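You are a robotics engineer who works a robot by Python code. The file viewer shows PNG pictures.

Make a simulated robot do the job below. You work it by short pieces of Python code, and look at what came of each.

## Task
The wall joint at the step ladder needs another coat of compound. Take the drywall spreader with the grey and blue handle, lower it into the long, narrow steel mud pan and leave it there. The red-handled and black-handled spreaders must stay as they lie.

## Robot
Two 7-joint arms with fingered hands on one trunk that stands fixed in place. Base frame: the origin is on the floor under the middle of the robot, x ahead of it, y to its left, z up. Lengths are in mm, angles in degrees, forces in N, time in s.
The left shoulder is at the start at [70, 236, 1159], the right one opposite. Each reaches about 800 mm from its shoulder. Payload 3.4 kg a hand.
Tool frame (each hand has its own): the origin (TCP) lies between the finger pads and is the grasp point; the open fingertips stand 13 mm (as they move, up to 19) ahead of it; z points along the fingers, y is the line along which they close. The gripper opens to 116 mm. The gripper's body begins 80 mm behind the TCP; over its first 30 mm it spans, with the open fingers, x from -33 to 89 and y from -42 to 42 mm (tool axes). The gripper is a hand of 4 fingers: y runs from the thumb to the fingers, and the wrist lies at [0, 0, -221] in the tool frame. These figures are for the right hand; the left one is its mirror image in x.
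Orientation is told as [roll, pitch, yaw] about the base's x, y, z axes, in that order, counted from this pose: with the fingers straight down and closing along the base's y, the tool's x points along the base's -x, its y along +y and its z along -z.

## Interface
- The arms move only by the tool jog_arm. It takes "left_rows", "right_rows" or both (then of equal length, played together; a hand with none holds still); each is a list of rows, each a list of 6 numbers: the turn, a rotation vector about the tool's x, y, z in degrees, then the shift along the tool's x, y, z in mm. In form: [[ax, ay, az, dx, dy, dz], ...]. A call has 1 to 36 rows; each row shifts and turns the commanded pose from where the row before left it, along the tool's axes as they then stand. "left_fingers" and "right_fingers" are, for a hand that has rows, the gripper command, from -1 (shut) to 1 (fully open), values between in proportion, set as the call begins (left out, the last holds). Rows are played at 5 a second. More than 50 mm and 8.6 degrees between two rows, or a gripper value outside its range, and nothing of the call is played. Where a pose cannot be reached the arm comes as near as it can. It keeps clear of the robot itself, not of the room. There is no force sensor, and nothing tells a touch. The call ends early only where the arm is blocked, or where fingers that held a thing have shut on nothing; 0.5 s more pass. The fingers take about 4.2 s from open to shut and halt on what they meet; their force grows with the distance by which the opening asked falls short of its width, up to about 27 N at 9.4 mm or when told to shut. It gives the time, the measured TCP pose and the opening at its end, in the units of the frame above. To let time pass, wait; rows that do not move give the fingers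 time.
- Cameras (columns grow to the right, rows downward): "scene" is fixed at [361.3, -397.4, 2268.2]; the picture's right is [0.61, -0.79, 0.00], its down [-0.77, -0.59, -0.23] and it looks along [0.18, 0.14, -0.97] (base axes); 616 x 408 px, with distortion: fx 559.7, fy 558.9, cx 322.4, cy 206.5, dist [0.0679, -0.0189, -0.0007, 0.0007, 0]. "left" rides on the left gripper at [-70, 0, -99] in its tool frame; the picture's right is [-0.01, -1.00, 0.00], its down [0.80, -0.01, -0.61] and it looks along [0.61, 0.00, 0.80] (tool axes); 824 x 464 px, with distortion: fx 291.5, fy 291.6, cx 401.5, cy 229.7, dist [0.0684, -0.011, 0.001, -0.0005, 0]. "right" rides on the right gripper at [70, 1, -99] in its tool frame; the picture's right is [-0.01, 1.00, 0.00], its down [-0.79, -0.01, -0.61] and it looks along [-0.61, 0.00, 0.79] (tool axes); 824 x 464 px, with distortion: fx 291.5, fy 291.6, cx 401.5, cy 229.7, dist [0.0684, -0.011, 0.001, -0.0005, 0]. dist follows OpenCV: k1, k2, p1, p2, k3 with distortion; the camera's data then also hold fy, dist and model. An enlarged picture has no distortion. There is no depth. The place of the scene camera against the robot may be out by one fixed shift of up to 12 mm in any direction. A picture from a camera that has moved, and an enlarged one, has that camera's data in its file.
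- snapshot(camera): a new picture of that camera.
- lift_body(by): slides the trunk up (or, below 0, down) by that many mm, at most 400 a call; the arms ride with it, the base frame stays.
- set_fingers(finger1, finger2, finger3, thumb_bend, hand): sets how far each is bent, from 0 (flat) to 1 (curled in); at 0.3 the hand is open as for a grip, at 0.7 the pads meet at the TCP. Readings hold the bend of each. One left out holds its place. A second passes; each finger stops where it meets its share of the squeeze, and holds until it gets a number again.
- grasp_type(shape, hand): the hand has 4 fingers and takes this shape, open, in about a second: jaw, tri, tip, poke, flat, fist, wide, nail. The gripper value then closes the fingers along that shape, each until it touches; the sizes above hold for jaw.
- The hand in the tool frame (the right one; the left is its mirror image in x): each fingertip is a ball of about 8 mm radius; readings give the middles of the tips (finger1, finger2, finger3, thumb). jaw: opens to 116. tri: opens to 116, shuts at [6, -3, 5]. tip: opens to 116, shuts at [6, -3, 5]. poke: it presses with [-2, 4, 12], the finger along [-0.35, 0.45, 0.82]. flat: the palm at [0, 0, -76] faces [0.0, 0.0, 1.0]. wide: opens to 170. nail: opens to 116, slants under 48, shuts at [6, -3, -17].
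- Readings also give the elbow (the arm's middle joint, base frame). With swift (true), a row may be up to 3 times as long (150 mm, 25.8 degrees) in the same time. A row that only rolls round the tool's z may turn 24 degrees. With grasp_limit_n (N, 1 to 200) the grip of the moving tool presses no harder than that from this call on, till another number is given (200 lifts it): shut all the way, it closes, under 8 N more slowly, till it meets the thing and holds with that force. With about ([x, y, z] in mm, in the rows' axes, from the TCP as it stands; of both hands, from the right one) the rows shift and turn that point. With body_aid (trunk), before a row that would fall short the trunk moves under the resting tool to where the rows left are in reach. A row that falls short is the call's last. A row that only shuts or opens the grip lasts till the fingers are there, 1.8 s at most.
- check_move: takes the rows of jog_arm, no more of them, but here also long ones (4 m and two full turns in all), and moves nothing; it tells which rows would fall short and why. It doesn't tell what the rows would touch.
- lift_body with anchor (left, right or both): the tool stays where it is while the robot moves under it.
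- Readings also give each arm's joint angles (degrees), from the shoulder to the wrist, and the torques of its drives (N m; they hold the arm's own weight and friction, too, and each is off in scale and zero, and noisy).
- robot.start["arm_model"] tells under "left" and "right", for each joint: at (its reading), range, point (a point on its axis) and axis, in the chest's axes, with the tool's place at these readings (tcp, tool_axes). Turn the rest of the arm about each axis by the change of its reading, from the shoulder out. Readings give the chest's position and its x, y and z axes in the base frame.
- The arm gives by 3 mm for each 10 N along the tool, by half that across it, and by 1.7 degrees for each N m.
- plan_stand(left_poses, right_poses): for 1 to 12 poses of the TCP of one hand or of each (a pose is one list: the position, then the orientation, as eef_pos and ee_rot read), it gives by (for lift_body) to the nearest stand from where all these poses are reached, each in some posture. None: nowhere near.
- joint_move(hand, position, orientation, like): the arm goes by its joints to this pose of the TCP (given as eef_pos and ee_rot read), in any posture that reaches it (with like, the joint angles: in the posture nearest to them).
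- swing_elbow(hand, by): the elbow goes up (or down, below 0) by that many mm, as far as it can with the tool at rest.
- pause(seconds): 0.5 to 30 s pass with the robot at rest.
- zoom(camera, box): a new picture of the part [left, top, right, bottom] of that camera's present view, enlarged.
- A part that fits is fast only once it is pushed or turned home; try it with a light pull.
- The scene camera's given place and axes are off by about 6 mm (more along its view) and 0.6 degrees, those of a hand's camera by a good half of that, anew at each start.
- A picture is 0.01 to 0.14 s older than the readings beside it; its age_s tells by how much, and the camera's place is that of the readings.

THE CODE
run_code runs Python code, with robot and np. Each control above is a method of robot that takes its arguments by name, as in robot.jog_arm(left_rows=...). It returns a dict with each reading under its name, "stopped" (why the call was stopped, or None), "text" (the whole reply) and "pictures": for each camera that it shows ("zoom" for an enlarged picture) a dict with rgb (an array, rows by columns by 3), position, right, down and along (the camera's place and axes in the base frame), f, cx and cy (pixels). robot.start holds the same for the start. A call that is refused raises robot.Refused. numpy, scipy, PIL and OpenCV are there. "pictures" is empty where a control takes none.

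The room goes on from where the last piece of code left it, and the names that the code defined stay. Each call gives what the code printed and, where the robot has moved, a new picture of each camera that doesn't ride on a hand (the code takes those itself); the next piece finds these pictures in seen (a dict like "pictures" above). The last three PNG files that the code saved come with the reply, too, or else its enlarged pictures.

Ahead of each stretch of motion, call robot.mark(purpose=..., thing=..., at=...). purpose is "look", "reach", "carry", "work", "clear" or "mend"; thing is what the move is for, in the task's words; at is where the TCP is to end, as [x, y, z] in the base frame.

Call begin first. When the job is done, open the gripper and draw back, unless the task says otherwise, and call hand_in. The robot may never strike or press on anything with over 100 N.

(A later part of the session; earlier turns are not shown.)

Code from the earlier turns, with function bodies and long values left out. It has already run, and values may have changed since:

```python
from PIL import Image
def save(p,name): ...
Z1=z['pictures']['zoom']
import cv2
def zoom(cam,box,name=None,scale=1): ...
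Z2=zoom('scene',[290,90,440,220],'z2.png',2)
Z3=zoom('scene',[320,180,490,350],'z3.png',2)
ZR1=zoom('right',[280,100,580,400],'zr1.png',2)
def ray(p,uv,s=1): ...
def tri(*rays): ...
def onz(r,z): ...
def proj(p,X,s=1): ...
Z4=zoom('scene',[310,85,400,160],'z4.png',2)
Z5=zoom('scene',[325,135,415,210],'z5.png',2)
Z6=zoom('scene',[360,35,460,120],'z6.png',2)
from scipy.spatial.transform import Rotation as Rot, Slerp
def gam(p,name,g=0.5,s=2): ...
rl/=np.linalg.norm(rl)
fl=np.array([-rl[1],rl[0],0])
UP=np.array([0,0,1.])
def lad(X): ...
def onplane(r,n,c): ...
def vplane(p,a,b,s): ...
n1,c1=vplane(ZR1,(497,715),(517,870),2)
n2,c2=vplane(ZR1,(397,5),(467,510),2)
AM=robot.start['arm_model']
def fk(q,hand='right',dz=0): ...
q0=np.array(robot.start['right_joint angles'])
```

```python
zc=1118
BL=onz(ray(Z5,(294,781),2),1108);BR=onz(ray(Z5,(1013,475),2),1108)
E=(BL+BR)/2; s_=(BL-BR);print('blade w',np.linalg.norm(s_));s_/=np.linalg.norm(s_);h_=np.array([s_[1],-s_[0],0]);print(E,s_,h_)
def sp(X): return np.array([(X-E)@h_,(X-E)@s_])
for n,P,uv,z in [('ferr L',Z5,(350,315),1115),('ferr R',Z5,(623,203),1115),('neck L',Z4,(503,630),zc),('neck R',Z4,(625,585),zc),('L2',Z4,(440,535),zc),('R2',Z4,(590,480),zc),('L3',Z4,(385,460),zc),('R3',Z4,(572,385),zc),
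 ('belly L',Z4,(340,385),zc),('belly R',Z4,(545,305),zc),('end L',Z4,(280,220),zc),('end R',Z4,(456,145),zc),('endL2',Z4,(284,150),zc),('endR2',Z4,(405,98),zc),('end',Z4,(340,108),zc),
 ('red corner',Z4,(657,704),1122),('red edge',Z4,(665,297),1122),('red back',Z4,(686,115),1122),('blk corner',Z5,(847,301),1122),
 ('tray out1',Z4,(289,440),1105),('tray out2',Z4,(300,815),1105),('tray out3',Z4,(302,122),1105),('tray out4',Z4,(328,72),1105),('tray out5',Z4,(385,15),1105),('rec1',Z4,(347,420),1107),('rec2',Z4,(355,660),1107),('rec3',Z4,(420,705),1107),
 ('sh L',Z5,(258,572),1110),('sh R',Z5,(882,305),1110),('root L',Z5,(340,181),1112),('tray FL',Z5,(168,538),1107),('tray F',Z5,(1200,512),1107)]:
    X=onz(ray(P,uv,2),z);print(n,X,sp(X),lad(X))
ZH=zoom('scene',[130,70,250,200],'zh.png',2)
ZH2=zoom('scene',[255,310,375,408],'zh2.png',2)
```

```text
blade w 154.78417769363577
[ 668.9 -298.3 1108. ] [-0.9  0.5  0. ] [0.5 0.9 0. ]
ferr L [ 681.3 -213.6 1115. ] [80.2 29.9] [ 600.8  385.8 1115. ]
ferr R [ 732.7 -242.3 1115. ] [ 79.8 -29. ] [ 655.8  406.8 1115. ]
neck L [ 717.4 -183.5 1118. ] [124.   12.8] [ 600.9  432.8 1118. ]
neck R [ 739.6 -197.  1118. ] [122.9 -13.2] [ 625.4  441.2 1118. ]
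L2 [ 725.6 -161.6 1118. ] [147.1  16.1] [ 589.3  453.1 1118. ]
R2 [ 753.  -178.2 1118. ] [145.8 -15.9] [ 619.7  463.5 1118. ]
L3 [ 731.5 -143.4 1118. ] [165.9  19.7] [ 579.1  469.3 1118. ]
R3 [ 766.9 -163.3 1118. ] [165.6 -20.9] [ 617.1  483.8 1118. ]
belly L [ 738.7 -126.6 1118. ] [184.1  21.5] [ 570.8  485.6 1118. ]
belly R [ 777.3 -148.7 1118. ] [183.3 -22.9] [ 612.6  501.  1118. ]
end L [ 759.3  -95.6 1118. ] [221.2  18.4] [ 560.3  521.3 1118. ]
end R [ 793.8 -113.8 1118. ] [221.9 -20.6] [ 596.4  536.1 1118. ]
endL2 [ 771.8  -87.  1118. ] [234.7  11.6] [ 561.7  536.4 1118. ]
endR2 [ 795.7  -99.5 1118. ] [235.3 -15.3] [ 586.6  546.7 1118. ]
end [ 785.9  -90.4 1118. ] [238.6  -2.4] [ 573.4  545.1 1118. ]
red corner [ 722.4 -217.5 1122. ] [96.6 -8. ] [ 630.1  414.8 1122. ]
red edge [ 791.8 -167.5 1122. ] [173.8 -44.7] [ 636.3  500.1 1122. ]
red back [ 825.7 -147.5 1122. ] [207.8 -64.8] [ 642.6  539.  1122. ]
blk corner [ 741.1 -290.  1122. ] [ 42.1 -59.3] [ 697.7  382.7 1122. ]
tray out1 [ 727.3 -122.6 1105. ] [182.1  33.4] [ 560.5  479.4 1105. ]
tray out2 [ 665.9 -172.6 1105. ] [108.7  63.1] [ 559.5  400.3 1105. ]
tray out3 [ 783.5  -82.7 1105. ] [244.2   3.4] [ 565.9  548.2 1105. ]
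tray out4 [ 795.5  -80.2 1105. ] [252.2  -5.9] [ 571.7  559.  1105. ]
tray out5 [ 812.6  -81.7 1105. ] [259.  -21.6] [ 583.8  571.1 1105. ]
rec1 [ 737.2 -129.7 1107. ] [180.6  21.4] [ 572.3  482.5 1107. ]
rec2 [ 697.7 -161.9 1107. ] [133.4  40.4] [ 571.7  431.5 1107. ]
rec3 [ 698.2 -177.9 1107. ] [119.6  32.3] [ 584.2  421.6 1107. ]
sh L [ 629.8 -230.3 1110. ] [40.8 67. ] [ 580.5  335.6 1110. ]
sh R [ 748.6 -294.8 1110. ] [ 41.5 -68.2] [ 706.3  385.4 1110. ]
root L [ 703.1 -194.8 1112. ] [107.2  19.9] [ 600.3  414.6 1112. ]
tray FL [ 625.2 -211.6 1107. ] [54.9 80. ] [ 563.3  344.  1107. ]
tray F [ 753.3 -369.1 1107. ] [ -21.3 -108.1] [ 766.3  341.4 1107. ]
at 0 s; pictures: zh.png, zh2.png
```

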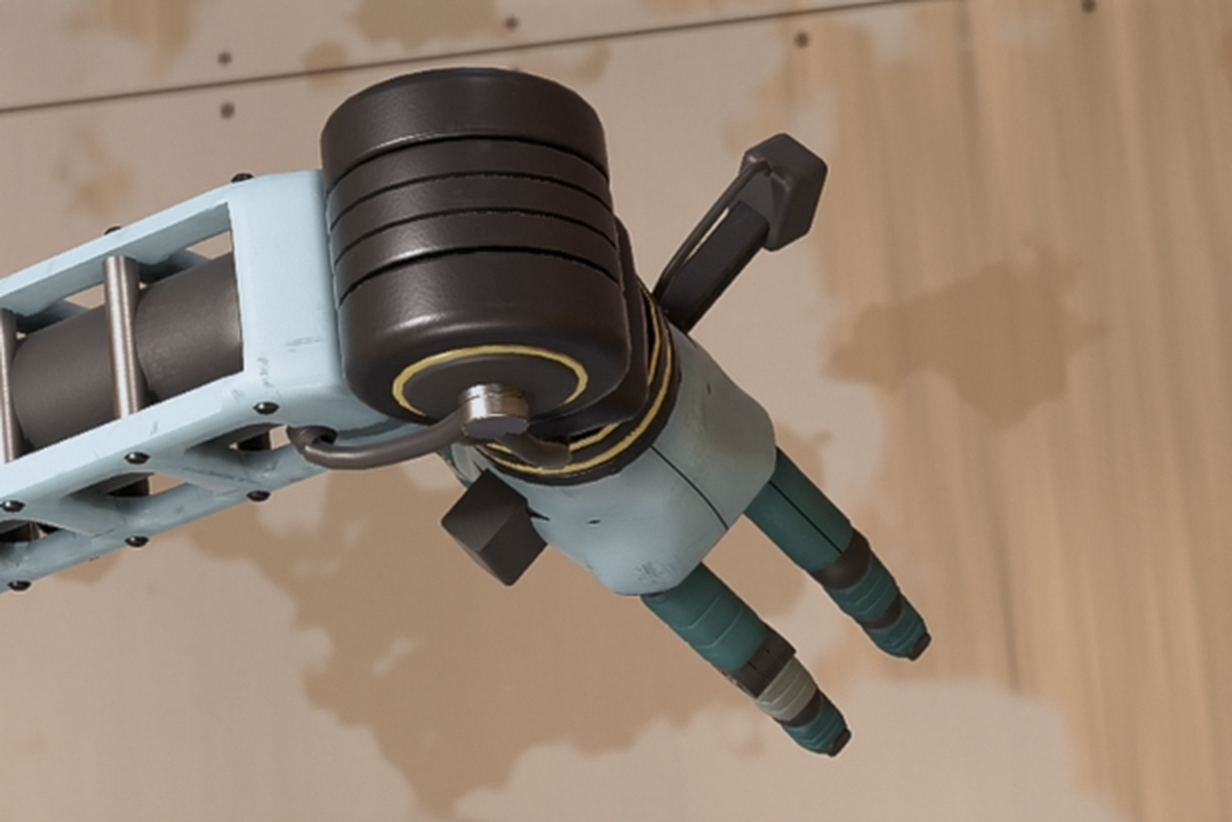

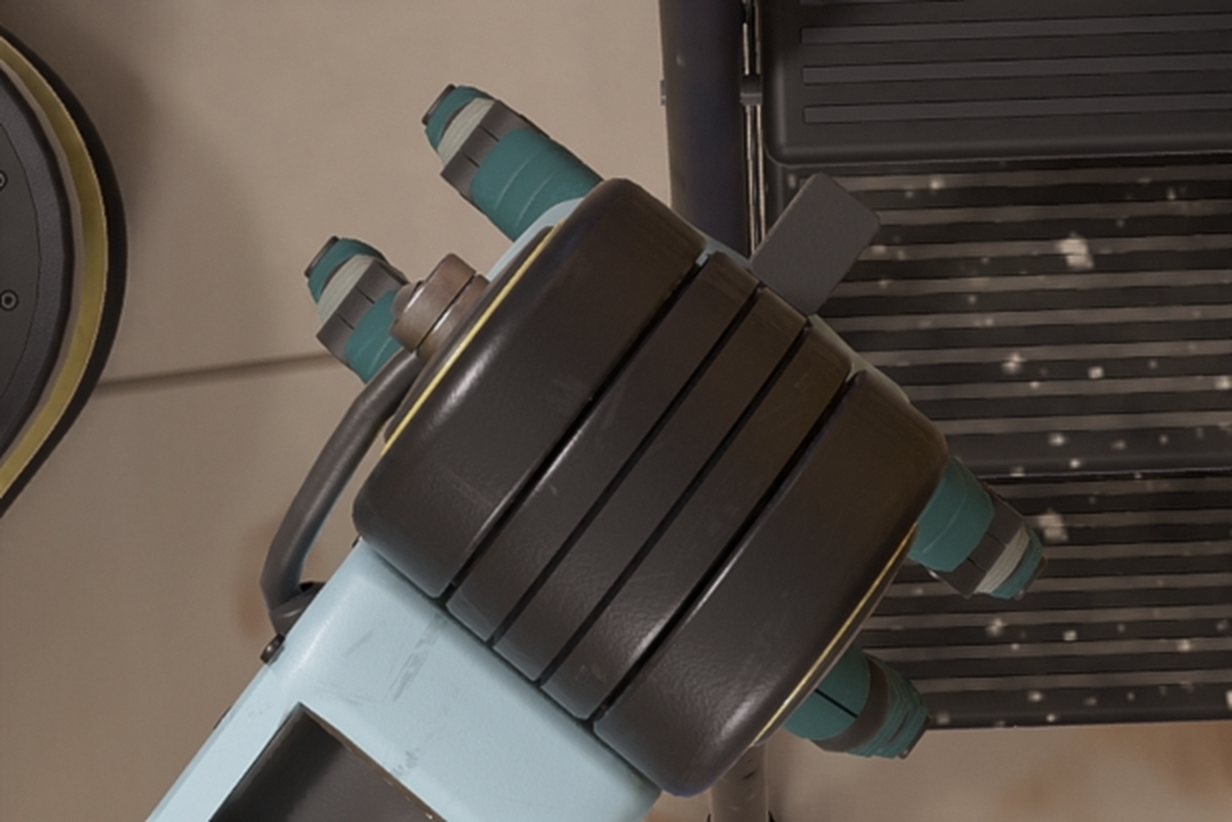

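```python
R00=np.diag([-1.,1,-1])
def rpy2R(r): return Rot.from_euler('xyz',r,degrees=True).as_matrix()@R00
def R2rpy(R): return Rot.from_matrix(R@R00.T).as_euler('xyz',degrees=True)
def rot(a,deg): return Rot.from_rotvec(np.array(a,float)/np.linalg.norm(a)*np.radians(deg)).as_matrix()
def rows_of(poses):
    out=[]
    for (p0,R0_),(p1,R1) in zip(poses[:-1],poses[1:]):
        out.append([float(v) for v in np.r_[np.degrees(Rot.from_matrix(R0_.T@R1).as_rotvec()),R0_.T@(p1-p0)]])
    return out
def Rgrasp(h,roll,pitch=0):
    s=np.cross(UP,h);R=np.stack([-h,s,-UP],1)
    return rot(-h,roll)@rot(-s,pitch)@R   # wrist toward +s by roll, toward -h by pitch
def ik(p,R,q,dz,hand='right'):
    q=np.array(q,float);lim=np.array(AM[hand]['range'])
    for _ in range(100):
        t,Rc,P,A=fk(q,hand,dz)
        e=np.r_[p-t,200*Rot.from_matrix(R@Rc.T).as_rotvec()]
        if np.linalg.norm(e)<0.05:break
        J=np.vstack([np.cross(A,t-P).T,200*A.T])
        q=np.clip(q+np.degrees(J.T@np.linalg.solve(J@J.T+100*np.eye(6),e)),lim[:,0],lim[:,1])
    return q,np.linalg.norm(e)
def unlad(r,f,z): return r*rl+f*fl+z*UP
nr=fl-0.372*UP;cr=248.6-988*0.372
railpts=[onplane(ray(Z1,uv),nr,cr) for uv in [(101,405),(96,210),(108,175),(140,155),(200,150),(530,138),(575,148),(593,185),(508,411)]]
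for X in railpts: print(X,lad(X))
OBS=[(a,b,14,'rail%d'%i) for i,(a,b) in enumerate(zip(railpts[:-1],railpts[1:]))]
OBS+=[(unlad(545,190,890),unlad(545,262,1010),30,'hingeL'),(unlad(545,190,890),unlad(540,-31,398),14,'lowL'),(unlad(985,190,890),unlad(995,-31,398),14,'lowR'),(unlad(560,310,885),unlad(985,310,882),6,'rod')]
def segd(X,a,b):
    t=np.clip((X-a)@(b-a)/((b-a)@(b-a)),0,1);return np.linalg.norm(X-a-t*(b-a))
def hand_spheres(p,R,half=66):
    S=[([x,sg*y,z],r,'finger') for x in(19,-19) for sg in(1,-1) for y,z,r in[(half,5,8),((half+40)/2+3,-32,12),(32,-70,12)]]
    S+=[([0,0,-100],52,'palm'),([0,0,-140],42,'body'),([0,0,-180],42,'body'),([0,0,-221],52,'wrist'),([75,0,-105],20,'cam'),([50,0,-150],20,'cam')]
    return [(p+R@np.array(c,float),r,n) for c,r,n in S]
def clear(S):
    return min((round(float(segd(c,a,b)-r-ro)),n,no) for c,r,n in S for a,b,ro,no in OBS)
def bez(P,t):
    P=[np.array(p,float) for p in P]
    while len(P)>1:P=[a+(b-a)*t for a,b in zip(P[:-1],P[1:])]
    return P[0]
def ease(t): return 0.6*(3*t*t-2*t**3)+0.4*t
def path(P,Ra,Rb,n):
    sl=Slerp([0,1],Rot.from_matrix([Ra,Rb]))
    return [(bez(P,ease(i/n)),sl(min(1,ease(i/n))).as_matrix()) for i in range(n+1)]
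def S2W(t,u,z): return np.array([*(E+t*h_+u*s_)[:2],z])
RG=Rgrasp(h_,36,5);print(RG.round(2).tolist(),R2rpy(RG))
p0=np.array(robot.start['right_eef_pos']);Rr0=rpy2R(robot.start['right_ee_rot'])
W1=S2W(150,170,1170)
PA=path([p0,[420,-190,1260],W1],Rr0,RG,16)
G=S2W(197,5,1118)
PB=path([W1,S2W(197,50,1180),G],RG,RG,6)
q=q0.copy()
for dz in np.linspace(0,135,6): q,e=ik(p0,Rr0,q,dz)
for p,R in PA+PB:
    q,e=ik(p,R,q,135);P=fk(q,dz=135)[2];print(p,q,round(e,1),clear(hand_spheres(p,R)),P[3],round(np.linalg.norm(P[5]-P[1])))
print(robot.plan_stand(right_poses=[[*G,*R2rpy(RG)],[*W1,*R2rpy(RG)]])['text'])
hp=-np.array([0.70,0.714,0]);
for roll in (45,55,65):
    RP=Rgrasp(hp,36-roll,5);pp=np.array([580,-520,700.]);print(roll,R2rpy(RP),robot.plan_stand(right_poses=[[*pp,*R2rpy(RP)]])['text'])
```

```text
[ 548.  -242.6 1031.8] [ 537.6  264.9 1031.8]
[ 634.9 -172.4 1332.1] [ 539.5  376.6 1332.1]
[ 653.5 -171.2 1372.5] [ 550.4  391.6 1372.5]
[ 676.3 -186.4 1393.3] [ 576.7  399.4 1393.3]
[ 708.3 -223.  1396.3] [ 625.4  400.5 1396.3]
[ 880.5 -429.  1396.3] [ 893.8  400.5 1396.3]
[ 903.2 -463.6 1383.5] [ 934.9  395.7 1383.5]
[ 910.3 -497.3 1340.1] [ 965.4  379.6 1340.1]
[ 829.3 -604.6  988.1] [995.7 248.7 988.1]
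[[-0.44, -0.71, 0.56], [-0.9, 0.39, -0.21], [-0.07, -0.59, -0.81]] [-36.1  -4.   64.1]
[ 323.5 -412.  1312.9] [ 22.4 133.4  -5.4 106.6 -45.2  97.   98.4] 0.0 (289, 'finger', 'rail0') [  25.3 -435.8 1477.7] 391
[ 329.7 -398.  1309.5] [ 21.  133.8  -3.1 108.6 -45.1  95.1  99.3] 0.0 (278, 'finger', 'rail0') [  29.  -433.8 1480.7] 384
[ 338.6 -379.  1304.7] [ 18.7 134.5   0.3 111.1 -45.1  92.4 100.3] 0.0 (263, 'finger', 'rail0') [  35.5 -430.3 1485.6] 375
[ 349.9 -356.1 1298.5] [ 15.3 135.7   4.6 113.5 -45.1  89.  101.4] 0.0 (245, 'finger', 'rail0') [  45.2 -424.7 1492.6] 365
[ 363.7 -330.4 1291. ] [ 10.9 137.6   9.7 115.5 -45.3  85.  102.4] 0.0 (226, 'finger', 'rail0') [  58.7 -416.2 1501.6] 357
[ 379.8 -302.9 1282.4] [  5.8 140.4  15.  116.9 -45.8  80.5 103.3] 0.0 (207, 'finger', 'rail0') [  75.6 -403.8 1512. ] 352
[ 397.8 -274.6 1272.7] [  0.3 144.1  20.2 117.3 -46.6  75.8 103.8] 0.0 (188, 'finger', 'rail0') [  95.4 -387.6 1522.3] 350
[ 417.7 -246.5 1262.1] [ -6.  147.   26.1 116.8 -49.4  72.3 105.3] 0.0 (158, 'finger', 'rail0') [ 120.1 -373.7 1527. ] 352
[ 438.9 -219.2 1250.7] [-14.9 147.   34.8 115.3 -56.4  72.3 108.7] 0.0 (119, 'finger', 'rail0') [ 153.7 -370.6 1518.9] 358
[ 461.2 -193.5 1238.9] [-25.1 147.   44.1 113.  -64.9  74.1 111.5] 0.0 (82, 'finger', 'rail0') [ 190.4 -367.6 1503.4] 367
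[ 483.9 -169.9 1226.9] [-36.8 147.   54.4 110.  -74.7  78.  113. ] 0.0 (49, 'finger', 'rail0') [ 228.2 -364.7 1478.4] 379
[ 506.5 -148.6 1215. ] [-50.7 147.   66.7 106.6 -86.3  84.4 112.4] 0.4 (26, 'finger', 'rail0') [ 265.5 -362.2 1440.2] 392
[ 528.3 -130.  1203.5] [-66.  147.   80.7 102.9 -99.2  92.2 109. ] 9.8 (22, 'finger', 'rail0') [ 295.2 -360.5 1390. ] 405
[ 548.6 -114.3 1192.8] [ -66.   147.    78.3   99.7 -101.9   88.8  106. ] 41.2 (15, 'finger', 'rail0') [ 295.6 -360.7 1388.9] 417
[ 566.5 -101.5 1183.4] [ -66.   147.    76.4   96.9 -104.2   85.7  103.6] 68.0 (27, 'finger', 'rail0') [ 295.9 -360.9 1388. ] 426
[ 581.3  -91.7 1175.7] [ -66.   147.    74.8   94.8 -106.    83.2  101.6] 89.7 (43, 'finger', 'rail0') [ 296.1 -361.1 1387.3] 433
[ 592.2  -84.9 1170. ] [ -66.   147.    73.7   93.3 -107.2   81.3  100.3] 105.3 (52, 'finger', 'rail0') [ 296.2 -361.2 1386.7] 438
[ 592.2  -84.9 1170. ] [ -66.   147.    73.7   93.3 -107.2   81.3  100.3] 105.3 (52, 'finger', 'rail0') [ 296.2 -361.2 1386.7] 438
[ 619.5  -88.7 1171.3] [ -66.   147.    72.8   87.2 -106.6   78.9   96.4] 125.1 (51, 'finger', 'rail0') [ 296.3 -361.3 1386.3] 458
[ 658.6  -95.  1169.8] [ -66.   147.    71.1   78.3 -105.2   75.    91.1] 159.1 (33, 'cam', 'rail0') [ 296.5 -361.5 1385.5] 484
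[ 697.9 -102.8 1162. ] [ -66.   147.    68.6   69.6 -103.2   70.6   86.4] 198.8 (10, 'cam', 'rail0') [ 296.8 -361.9 1384.3] 507
[ 729.2 -111.2 1147.8] [ -66.   147.    65.7   63.  -101.    66.1   83.3] 234.1 (15, 'cam', 'rail0') [ 297.  -362.4 1383. ] 522
[ 749.5 -118.5 1130.9] [ -66.   147.    60.4   70.7 -101.6   62.2   86.9] 307.7 (31, 'cam', 'rail0') [ 297.4 -363.4 1380.6] 504
[ 759.4 -123.3 1118. ] [ -66.   147.    56.6   74.3 -101.7   58.8   89.2] 331.9 (35, 'wrist', 'rail0') [ 297.6 -364.2 1378.9] 495
by: None
45 [   9.    -4.9 -135.2] by: None
55 [  19.1   -4.7 -136.1] by: -200.0
65 [  29.1   -4.4 -136.9] by: -200.0
at 0 s; pictures: scene
```

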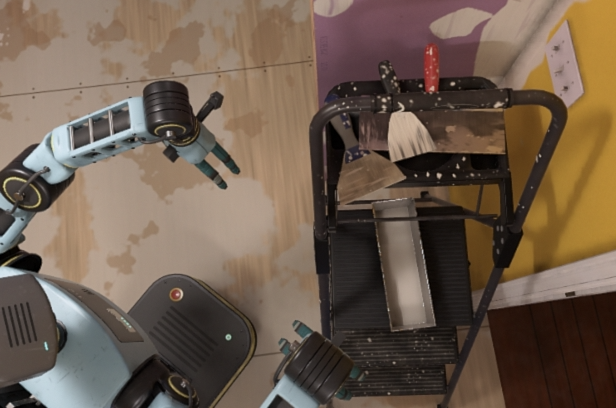

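```python
SH=np.array([69.6,-235.3])
for t in (197,160):
  for roll in (36,40,45,50,60):
    for pitch in (0,5,10):
        R=Rgrasp(h_,roll,pitch);g=S2W(t,5,1118);w=g-221*R[:,2]
        print(t,roll,pitch,w,round(np.linalg.norm(w[:2]-SH)),clear(hand_spheres(g,R,35)),robot.plan_stand(right_poses=[[*g,*R2rpy(R)]])['text'])
print(robot.plan_stand(right_poses=[[*W1,*R2rpy(RG)]])['text'])
print(robot.check_move(right_rows=rows_of(PA))['text'])
```

```text
197 36 0 [ 645.6  -60.7 1296.8] 602 (45, 'cam', 'rail0') by: None
197 36 5 [ 636.7  -77.8 1296.1] 589 (35, 'wrist', 'rail0') by: None
197 36 10 [ 628.8  -95.3 1294.1] 576 (18, 'wrist', 'rail0') by: None
197 40 0 [ 634.9  -54.8 1287.3] 593 (44, 'cam', 'rail0') by: None
197 40 5 [ 626.1  -72.  1286.7] 580 (38, 'cam', 'rail0') by: None
197 40 10 [ 618.3  -89.5 1284.7] 568 (26, 'wrist', 'rail0') by: None
197 45 0 [ 622.5  -48.  1274.3] 584 (43, 'cam', 'rail0') by: None
197 45 5 [ 613.7  -65.1 1273.7] 570 (39, 'cam', 'rail0') by: None
197 45 10 [ 606.   -82.7 1271.9] 558 (30, 'cam', 'rail0') by: None
197 50 0 [ 611.   -41.7 1260.1] 575 (43, 'cam', 'rail0') by: None
197 50 5 [ 602.3  -58.9 1259.5] 561 (39, 'cam', 'rail0') by: None
197 50 10 [ 594.8  -76.6 1257.9] 549 (33, 'cam', 'rail0') by: 100.0
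197 60 0 [ 591.7  -31.  1228.5] 561 (46, 'cam', 'rail0') by: None
197 60 5 [ 583.   -48.3 1228.1] 546 (41, 'cam', 'rail0') by: 0.0
197 60 10 [ 575.7  -66.1 1226.8] 534 (37, 'cam', 'rail0') by: 0.0
160 36 0 [ 627.7  -93.1 1296.8] 576 (12, 'cam', 'rail0') by: None
160 36 5 [ 618.9 -110.2 1296.1] 563 (3, 'cam', 'rail0') by: None
160 36 10 [ 611.  -127.7 1294.1] 552 (-11, 'wrist', 'rail0') by: None
160 40 0 [ 617.1  -87.2 1287.3] 567 (13, 'cam', 'rail0') by: None
160 40 5 [ 608.3 -104.4 1286.7] 554 (3, 'cam', 'rail0') by: None
160 40 10 [ 600.5 -121.9 1284.7] 543 (-6, 'cam', 'rail0') by: 100.0
160 45 0 [ 604.6  -80.4 1274.3] 557 (13, 'cam', 'rail0') by: None
160 45 5 [ 595.9  -97.6 1273.7] 544 (5, 'cam', 'rail0') by: 100.0
160 45 10 [ 588.2 -115.2 1271.9] 532 (-5, 'cam', 'rail0') by: 100.0
160 50 0 [ 593.2  -74.1 1260.1] 548 (12, 'cam', 'rail0') by: 100.0
160 50 5 [ 584.5  -91.3 1259.5] 535 (10, 'cam', 'rail0') by: 100.0
160 50 10 [ 577.  -109.  1257.9] 523 (-2, 'cam', 'rail0') by: 100.0
160 60 0 [ 573.9  -63.5 1228.5] 533 (13, 'cam', 'rail0') by: 0.0
160 60 5 [ 565.2  -80.7 1228.1] 519 (9, 'cam', 'rail0') by: 0.0
160 60 10 [ 557.9  -98.5 1226.8] 507 (8, 'cam', 'rail0') by: 0.0
by: 200.0
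right hand would fall short: row 11, 12, 13, 14, 15, 16 (row 11: joint 2 at its end (1 is at the shoulder); short by 33.0 mm and 5.0 degrees; the last pose is in reach with the trunk moved by 150.0 mm; with body_aid the robot looks for a place from which the rows are in reach)
right fingertips at the last pose, as now bent (base frame): [[539.0, -77.0, 1128.0], [556.0, -42.0, 1131.0], [649.0, -94.0, 1208.0], [633.0, -128.0, 1206.0]]
at 0 s; pictures: scene
```

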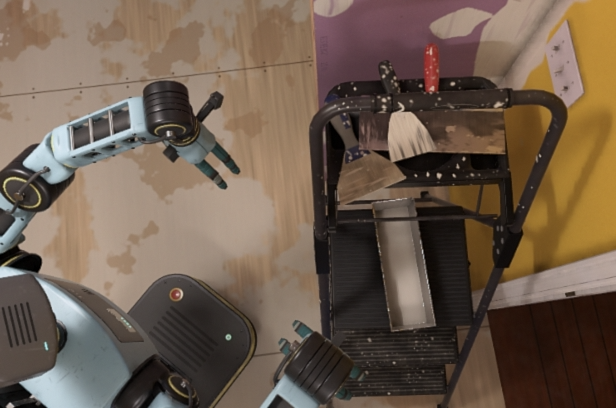

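```python
from scipy.optimize import least_squares
LIM=np.array(AM['right']['range'])
def ik_all(p,R,dz,n=40,seed=0):
    rng=np.random.default_rng(seed);out=[]
    for _ in range(n):
        qs=np.array([rng.uniform(-20,130),rng.uniform(-10,80),rng.uniform(-120,120),rng.uniform(40,120),rng.uniform(-120,120),rng.uniform(20,100),rng.uniform(-100,150)])
        q,e=ik(p,R,qs,dz)
        if e<0.5 and q[1]<90 and q[5]>0: out.append(q)
    return out
RG=Rgrasp(h_,60,8)
def jsim(qa,qb,dz):
    T=[fk(qa+(qb-qa)*t,dz=dz) for t in np.linspace(0,1,21)]
    a,b=T[0][0],T[-1][0]
    return round(max(segd(t[0],a,b) for t in T)),round(min(a[2],b[2])-min(t[0][2] for t in T)),min(clear(hand_spheres(t[0],t[1])) for t in T)
sl=Slerp([0,1],Rot.from_matrix([Rr0,RG]))
for dz in (0,100):
    qa=q0.copy()
    for d in np.linspace(0,dz,6): qa,e=ik(p0,Rr0,qa,d)
    for M,fr in [([400,-280,1200],0.5),([430,-220,1180],0.7),([480,-120,1160],1)]:
        sols=ik_all(np.array(M,float),sl(fr).as_matrix(),dz,25)
        sols.sort(key=lambda q:np.linalg.norm(q-qa))
        print(dz,M,fr,qa)
        for q in sols[:1]+sols[len(sols)//3:len(sols)//3+1]+sols[-1:]: print('   ',q,fk(q,dz=dz)[2][3],jsim(qa,q,dz))
# true reach: left arm straight ahead
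for d in (40,60,70,80,90):
    w=np.array([475.3+d-69.6,-8.3-236.8,1264.1+221-80-1159.6])
    print(d,round(np.linalg.norm(w)),robot.check_move(left_rows=[[0,0,0,-d,0,80]])['text'].split('\n')[0])
```

```text
0 [400, -280, 1200] 0.5 [ 10.1 144.3   8.2  77.6 -36.8 115.   89.3]
    [133.3  61.  -89.4 121.7 -83.7 115.  114.5] [ 184.2 -460.7 1267.9] (172, 69, (166, 'finger', 'rail0'))
    [133.3  61.  -89.4 121.7 -83.7 115.  114.5] [ 184.2 -460.7 1267.9] (172, 69, (166, 'finger', 'rail0'))
    [ 170.    53.6 -130.3  121.7  -72.    96.4  110.3] [ 119.2 -442.6 1333.6] (169, 70, (141, 'finger', 'rail0'))
0 [430, -220, 1180] 0.7 [ 10.1 144.3   8.2  77.6 -36.8 115.   89.3]
    [119.1  50.8 -80.6 127.7 -99.3 115.  113.8] [ 237.7 -429.4 1258.5] (190, 77, (107, 'finger', 'rail0'))
    [119.1  50.8 -80.6 127.7 -99.3 115.  113.8] [ 237.7 -429.4 1258.5] (190, 77, (107, 'finger', 'rail0'))
    [ 170.    39.2 -132.8  127.7  -78.2   81.2  113.1] [ 128.  -391.8 1378.2] (169, 56, (78, 'finger', 'rail0'))
0 [480, -120, 1160] 1 [ 10.1 144.3   8.2  77.6 -36.8 115.   89.3]
    [ 106.    32.4  -81.5  126.7 -128.5  115.   103.2] [ 305.2 -357.9 1231.5] (249, 114, (23, 'finger', 'rail0'))
    [ 111.6   32.9  -86.5  126.7 -124.7  111.5  106. ] [ 297.  -359.8 1251.7] (244, 110, (25, 'finger', 'rail0'))
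    [ 168.2   11.6 -134.2  126.7  -91.6   63.   121.4] [ 145.1 -270.3 1421.9] (183, 46, (27, 'finger', 'rail0'))
100 [400, -280, 1200] 0.5 [ 19.8 135.9  -1.2 100.5 -42.4 101.5  96.5]
    [ 98.3  66.9 -69.1 135.6 -99.1 115.  120.4] [ 198.9 -476.3 1288.9] (109, 32, (166, 'finger', 'rail0'))
    [110.4  68.1 -81.7 135.6 -96.5 110.6 121. ] [ 188.5 -478.5 1308.4] (109, 33, (166, 'finger', 'rail0'))
    [ 170.    54.7 -144.4  135.6  -81.6   83.2  120.6] [ 122.4 -449.  1424.6] (92, 28, (135, 'finger', 'rail0'))
100 [430, -220, 1180] 0.7 [ 19.8 135.9  -1.2 100.5 -42.4 101.5  96.5]
    [  96.1   53.5  -77.1  138.3 -116.6  115.   119.6] [ 253.1 -438.6 1285.6] (140, 49, (107, 'finger', 'rail0'))
    [  96.1   53.5  -77.1  138.3 -116.6  115.   119.6] [ 253.1 -438.6 1285.6] (140, 49, (107, 'finger', 'rail0'))
    [ 164.3   33.4 -142.1  138.3  -90.6   69.3  130.4] [ 156.  -371.  1482.8] (91, 20, (94, 'finger', 'rail0'))
100 [480, -120, 1160] 1 [ 19.8 135.9  -1.2 100.5 -42.4 101.5  96.5]
    [  89.6   32.9  -87.6  131.3 -146.7  115.   107.6] [ 314.9 -359.7 1259.1] (200, 84, (33, 'finger', 'rail0'))
    [  89.8   32.9  -87.7  131.3 -146.6  115.   107.7] [ 314.9 -359.8 1259.8] (199, 83, (33, 'finger', 'rail0'))
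    [ 10.8 -20.7 -34.6 131.3 125.1  95.7  22.8] [ 139.8 -123.4 1018.5] (140, 7, (61, 'finger', 'rail0'))
40 565 every row is in reach
60 581 every row is in reach
70 589 left hand would fall short: row 1 (row 1: the arm is stretched; short by 25.0 mm and 0.0 degrees; the last pose is in reach with the trunk moved by 50.0 mm; with body_aid the robot looks for a place from which the rows are in reach)
80 597 left hand would fall short: row 1 (row 1: the arm would meet the robot's body; short by 62.0 mm and 0.0 degrees; the last pose is in reach with the trunk moved by 50.0 mm; with body_aid the robot looks for a place from which the rows are in reach)
90 605 left hand would fall short: row 1 (row 1: the arm would meet the robot's body; short by 85.0 mm and 0.0 degrees; the last pose is in reach with the trunk moved by 100.0 mm; with body_aid the robot looks for a place from which the rows are in reach)
at 0 s; pictures: scene
```

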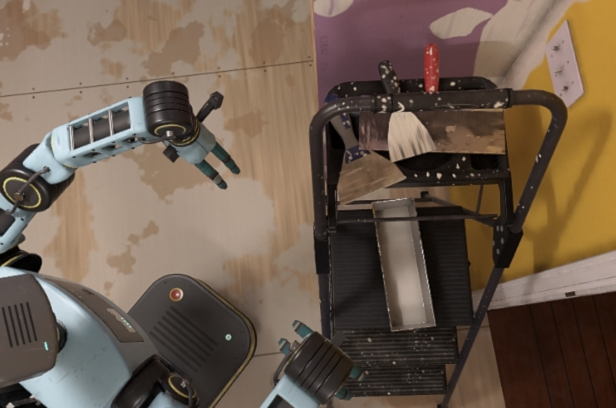

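```python
RG=Rgrasp(h_,58,6);sl=Slerp([0,1],Rot.from_matrix([Rr0,RG]))
M=np.array([415,-265,1215.]);RM=sl(0.5).as_matrix()
W1=S2W(120,175,1165)
qa=q0.copy()
for d in np.linspace(0,100,6): qa,e=ik(p0,Rr0,qa,d)
qM,e=ik(M,RM,[135,55,-108,134,-90,92,120],100);print(qM,e,jsim(qa,qM,100),fk(qM,dz=100)[2][3])
PA=path([M,[480,-165,1180],W1],RM,RG,9)
PB=path([W1,S2W(209,110,1140),S2W(209,30,1110),S2W(209,15,1080)],RG,RG,8)
q=qM.copy()
for p,R in PA+PB:
    q,e=ik(p,R,q,100);P=fk(q,dz=100)[2];print(p,q,round(e,1),clear(hand_spheres(p,R)),P[3],round(np.linalg.norm(P[5]-P[1])))
pl0=np.array(robot.start['left_eef_pos']);Rl0=rpy2R(robot.start['left_ee_rot'])
PL=path([pl0,pl0+[-20,150,0],pl0+[-70,290,-20]],Rl0,Rl0,9)
print(robot.check_move(left_rows=rows_of(PL))['text'])
```

```text
[ 138.2   60.5 -109.8  129.3  -87.7  100.7  121.9] 0.0002226888785364393 (106, 42, (154, 'finger', 'rail0')) [ 182.4 -460.  1371.3]
[ 415. -265. 1215.] [ 138.2   60.5 -109.8  129.3  -87.7  100.7  121.9] 0.0 (156, 'finger', 'rail0') [ 182.4 -460.  1371.3] 300
[ 423.6 -252.2 1210.5] [ 137.1   57.3 -110.2  129.1  -89.6   99.1  122.8] 0.0 (140, 'finger', 'rail0') [ 193.1 -450.8 1377.9] 301
[ 437.2 -233.3 1204. ] [ 135.4   52.4 -110.7  128.5  -92.7   97.   123.8] 0.0 (115, 'finger', 'rail0') [ 209.2 -435.5 1386.6] 304
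[ 454.9 -210.9 1196.4] [ 133.3   46.4 -111.6  127.   -96.8   94.8  124.5] 0.0 (87, 'finger', 'rail0') [ 228.3 -415.  1394.6] 310
[ 475.8 -187.4 1188.7] [ 131.1   40.1 -112.8  124.6 -101.7   92.6  124.5] 0.0 (59, 'finger', 'rail0') [ 247.6 -391.3 1399.9] 320
[ 498.6 -164.9 1181.5] [ 128.9   34.2 -114.2  121.3 -106.8   90.6  123.7] 0.0 (37, 'finger', 'rail0') [ 264.7 -367.3 1401.8] 334
[ 521.8 -144.9 1175.3] [ 126.9   29.  -115.8  117.7 -111.8   88.5  122.2] 0.0 (31, 'finger', 'rail0') [ 278.5 -345.3 1400.9] 349
[ 543.4 -128.5 1170.5] [ 125.2   24.9 -117.3  114.  -116.3   86.3  120.3] 0.0 (21, 'finger', 'rail0') [ 288.8 -327.2 1398.2] 363
[ 561.3 -116.3 1167. ] [ 123.9   21.8 -118.7  110.9 -119.8   84.4  118.6] 0.0 (24, 'finger', 'rail0') [ 295.9 -313.7 1395. ] 375
[ 573.3 -108.8 1165. ] [ 123.    20.  -119.6  108.7 -122.1   82.9  117.4] 0.0 (31, 'finger', 'rail0') [ 300.  -305.4 1392.6] 384
[ 573.3 -108.8 1165. ] [ 123.    20.  -119.6  108.7 -122.1   82.9  117.4] 0.0 (31, 'finger', 'rail0') [ 300.  -305.4 1392.6] 384
[ 595.5  -99.6 1159.2] [ 120.7   17.  -119.9  102.4 -122.5   80.8  115.6] 0.0 (44, 'finger', 'rail0') [ 308.2 -291.6 1384.5] 407
[ 627.8  -90.5 1149.9] [ 117.2   13.2 -120.5   93.  -123.1   77.3  112.6] 0.0 (61, 'finger', 'rail0') [ 318.3 -273.5 1370.9] 439
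[ 663.7  -86.2 1138. ] [ 113.     9.4 -121.2   82.2 -123.7   73.   108.8] 0.0 (60, 'cam', 'rail0') [ 327.6 -255.7 1353.1] 473
[ 697.4  -88.2 1124.4] [ 108.6    6.1 -122.    71.4 -123.9   68.3  104.8] 0.0 (50, 'cam', 'rail0') [ 334.7 -240.2 1333.1] 502
[ 724.3  -94.3 1110.4] [ 104.5    3.5 -122.6   61.7 -123.9   63.9  101.1] 0.0 (49, 'cam', 'rail0') [ 339.3 -227.7 1313.6] 525
[ 742.6 -101.1 1097.4] [ 101.1    1.5 -123.    54.1 -123.8   60.5   98.2] 0.0 (53, 'cam', 'rail0') [ 341.6 -218.3 1297. ] 540
[ 752.5 -105.8 1086.8] [  98.6    0.2 -123.3   49.3 -123.8   58.2   96.6] 0.0 (58, 'cam', 'rail0') [ 342.5 -212.1 1285.2] 549
[ 756.4 -107.9 1080. ] [  97.3   -0.5 -123.5   47.  -124.    57.1   96. ] 0.0 (61, 'cam', 'rail0') [ 342.8 -209.  1278.7] 552
every row is in reach
left fingertips at the last pose, as now bent (base frame): [[423.0, 349.0, 1239.0], [385.0, 349.0, 1239.0], [385.0, 217.0, 1239.0], [423.0, 217.0, 1239.0]]
at 0 s; pictures: scene
```

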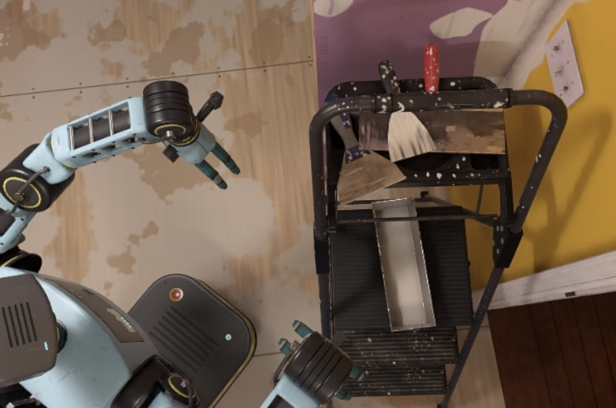

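```python
def show(r,hand='right'):
    print('stopped',r['stopped'],'t',r['time_s'])
    for k in ('eef_pos','ee_rot','grip_width','bend','fingertips','joint angles','joint torques','elbow'): print(' ',k,r[hand+'_'+k])
    print('  chest',r['chest position'])
def pose(r): return np.array(r['right_eef_pos'],float),rpy2R(r['right_ee_rot'])
TH='drywall spreader with the grey and blue handle'
robot.mark(purpose='clear',thing='left hand, out of the way to the '+TH,at=[float(v) for v in PL[-1][0]])
r=robot.jog_arm(left_rows=rows_of(PL));show(r,'left')
robot.mark(purpose='reach',thing=TH,at=[float(v) for v in M])
r=robot.lift_body(by=100,anchor='right');show(r)
if r['stopped'] is None:
    print(jsim(np.array(r['right_joint angles']),qM,100))
    r=robot.joint_move(hand='right',position=[float(v) for v in M],orientation=[float(v) for v in R2rpy(RM)],like=[float(v) for v in qM]);show(r)
    R1=robot.snapshot(camera='right')['pictures']['right'];gam(R1,'r1.png',0.8)
```

```text
stopped None t 3.0
  eef_pos [402.7, 282.1, 1245.2]
  ee_rot [0.1, 0.1, 0.1]
  grip_width 115.9
  bend [0.3, 0.3, 0.3, 0.3]
  fingertips [[-18.7, 65.8, 5.1], [18.8, 66.2, 5.3], [19.6, -66.0, 4.7], [-19.1, -65.7, 5.1]]
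  joint angles [151.9, 49.7, -116.3, 88.4, -52.2, 114.3, -52.2]
  joint torques [8.89, -3.31, 6.65, -2.72, 0.07, 0.14, -0.01]
  elbow [175.4, 428.6, 1327.2]
  chest [1.5, -0.5, 1160.3]
stopped None t 5.1
  eef_pos [323.2, -412.6, 1313.6]
  ee_rot [0.1, 0.1, 0.0]
  grip_width 115.6
  bend [0.3, 0.3, 0.3, 0.3]
  fingertips [[19.5, 65.7, 4.7], [-19.3, 65.7, 4.8], [-18.7, -65.8, 5.2], [19.1, -66.0, 4.9]]
  joint angles [20.2, 136.1, -1.3, 100.7, -42.2, 101.6, 96.6]
  joint torques [3.53, 6.63, 4.15, -3.5, 0.04, 0.04, 0.02]
  elbow [27.0, -425.8, 1455.1]
  chest [0.9, -1.1, 1260.4]
(106, 41, (154, 'finger', 'rail0'))
stopped None t 8.4
  eef_pos [415.3, -264.9, 1214.7]
  ee_rot [-28.4, -10.1, 32.6]
  grip_width 115.6
  bend [0.3, 0.3, 0.3, 0.3]
  fingertips [[19.5, 65.7, 4.7], [-19.3, 65.7, 4.8], [-18.7, -65.8, 5.2], [19.1, -66.0, 4.9]]
  joint angles [136.1, 60.8, -107.3, 129.5, -88.0, 101.9, 122.2]
  joint torques [7.17, -3.49, 5.07, -2.34, -0.25, 0.18, -0.03]
  elbow [183.8, -461.7, 1364.5]
  chest [1.6, 0.2, 1260.2]
at 8 s; pictures: scene, r1.png
```

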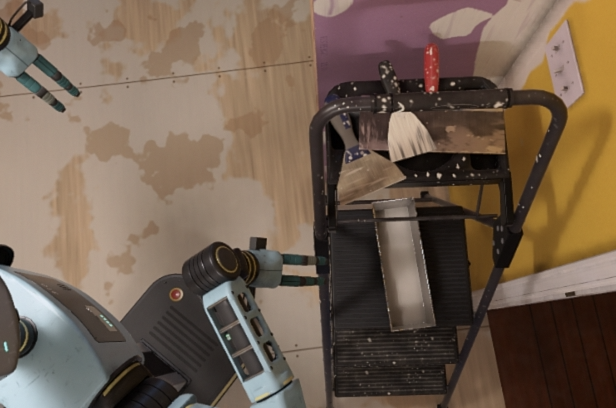

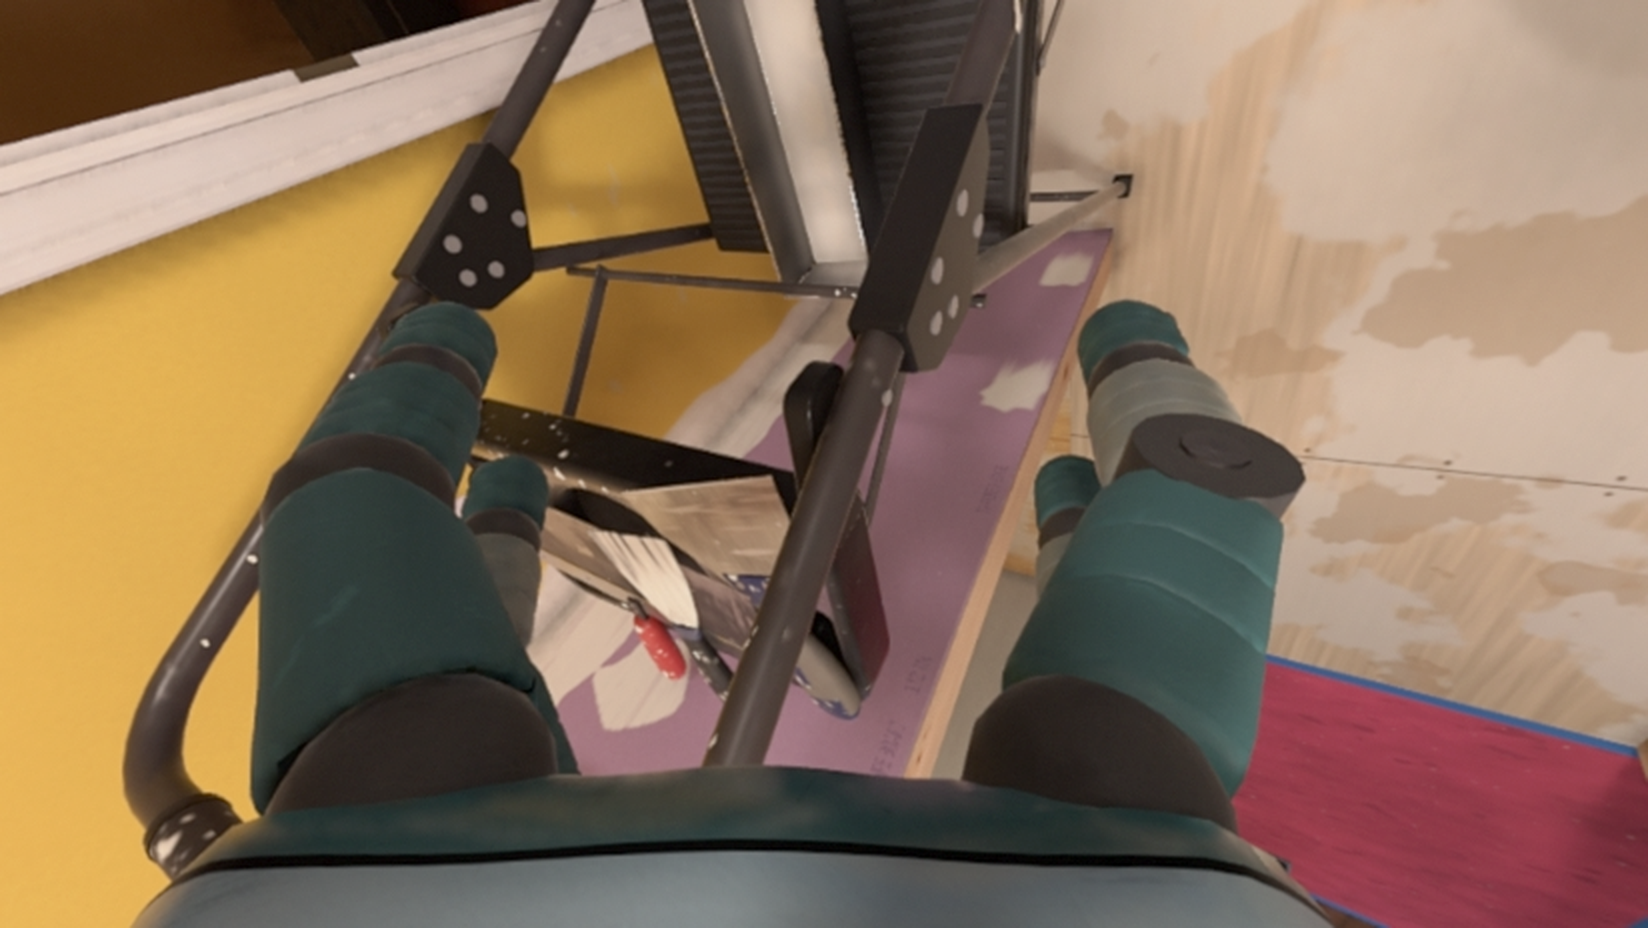

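```python
rM=r
ZR2=zoom('right',[260,225,460,375]);gam(ZR2,'zr2.png',0.65)
ZR3=zoom('right',[330,262,440,368]);gam(ZR3,'zr3.png',0.65)
ZR4=zoom('right',[180,20,520,220]);gam(ZR4,'zr4.png',0.65)
for z in (R1,ZR2,ZR3,ZR4): print({k:v for k,v in z.items() if k!='rgb'})
```

```text
{'position': array([ 319.7, -269.9, 1286.8]), 'right': array([-0.4,  0.8, -0.5]), 'down': array([0.4, 0.6, 0.7]), 'along': array([ 0.8,  0.1, -0.6]), 'f': 291.5, 'cx': 401.5, 'cy': 229.7, 'fy': 291.6, 'dist': array([ 0.1, -0. ,  0. , -0. ,  0. ]), 'model': 'radial', 'age_s': 0.119}
{'position': array([ 319.7, -269.9, 1286.8]), 'right': array([-0.4,  0.8, -0.5]), 'down': array([0.4, 0.6, 0.7]), 'along': array([ 0.8,  0.1, -0.6]), 'f': 909.9, 'cx': 538.3, 'cy': 14.6, 'age_s': 0.119}
{'position': array([ 319.7, -269.9, 1286.8]), 'right': array([-0.4,  0.8, -0.5]), 'down': array([0.4, 0.6, 0.7]), 'along': array([ 0.8,  0.1, -0.6]), 'f': 1288.5, 'cx': 484.2, 'cy': -141.8, 'age_s': 0.119}
{'position': array([ 319.7, -269.9, 1286.8]), 'right': array([-0.4,  0.8, -0.5]), 'down': array([0.4, 0.6, 0.7]), 'along': array([ 0.8,  0.1, -0.6]), 'f': 691.4, 'cx': 526.6, 'cy': 482.5, 'age_s': 0.119}
at 8 s; pictures: zr2.png, zr3.png, zr4.png
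```

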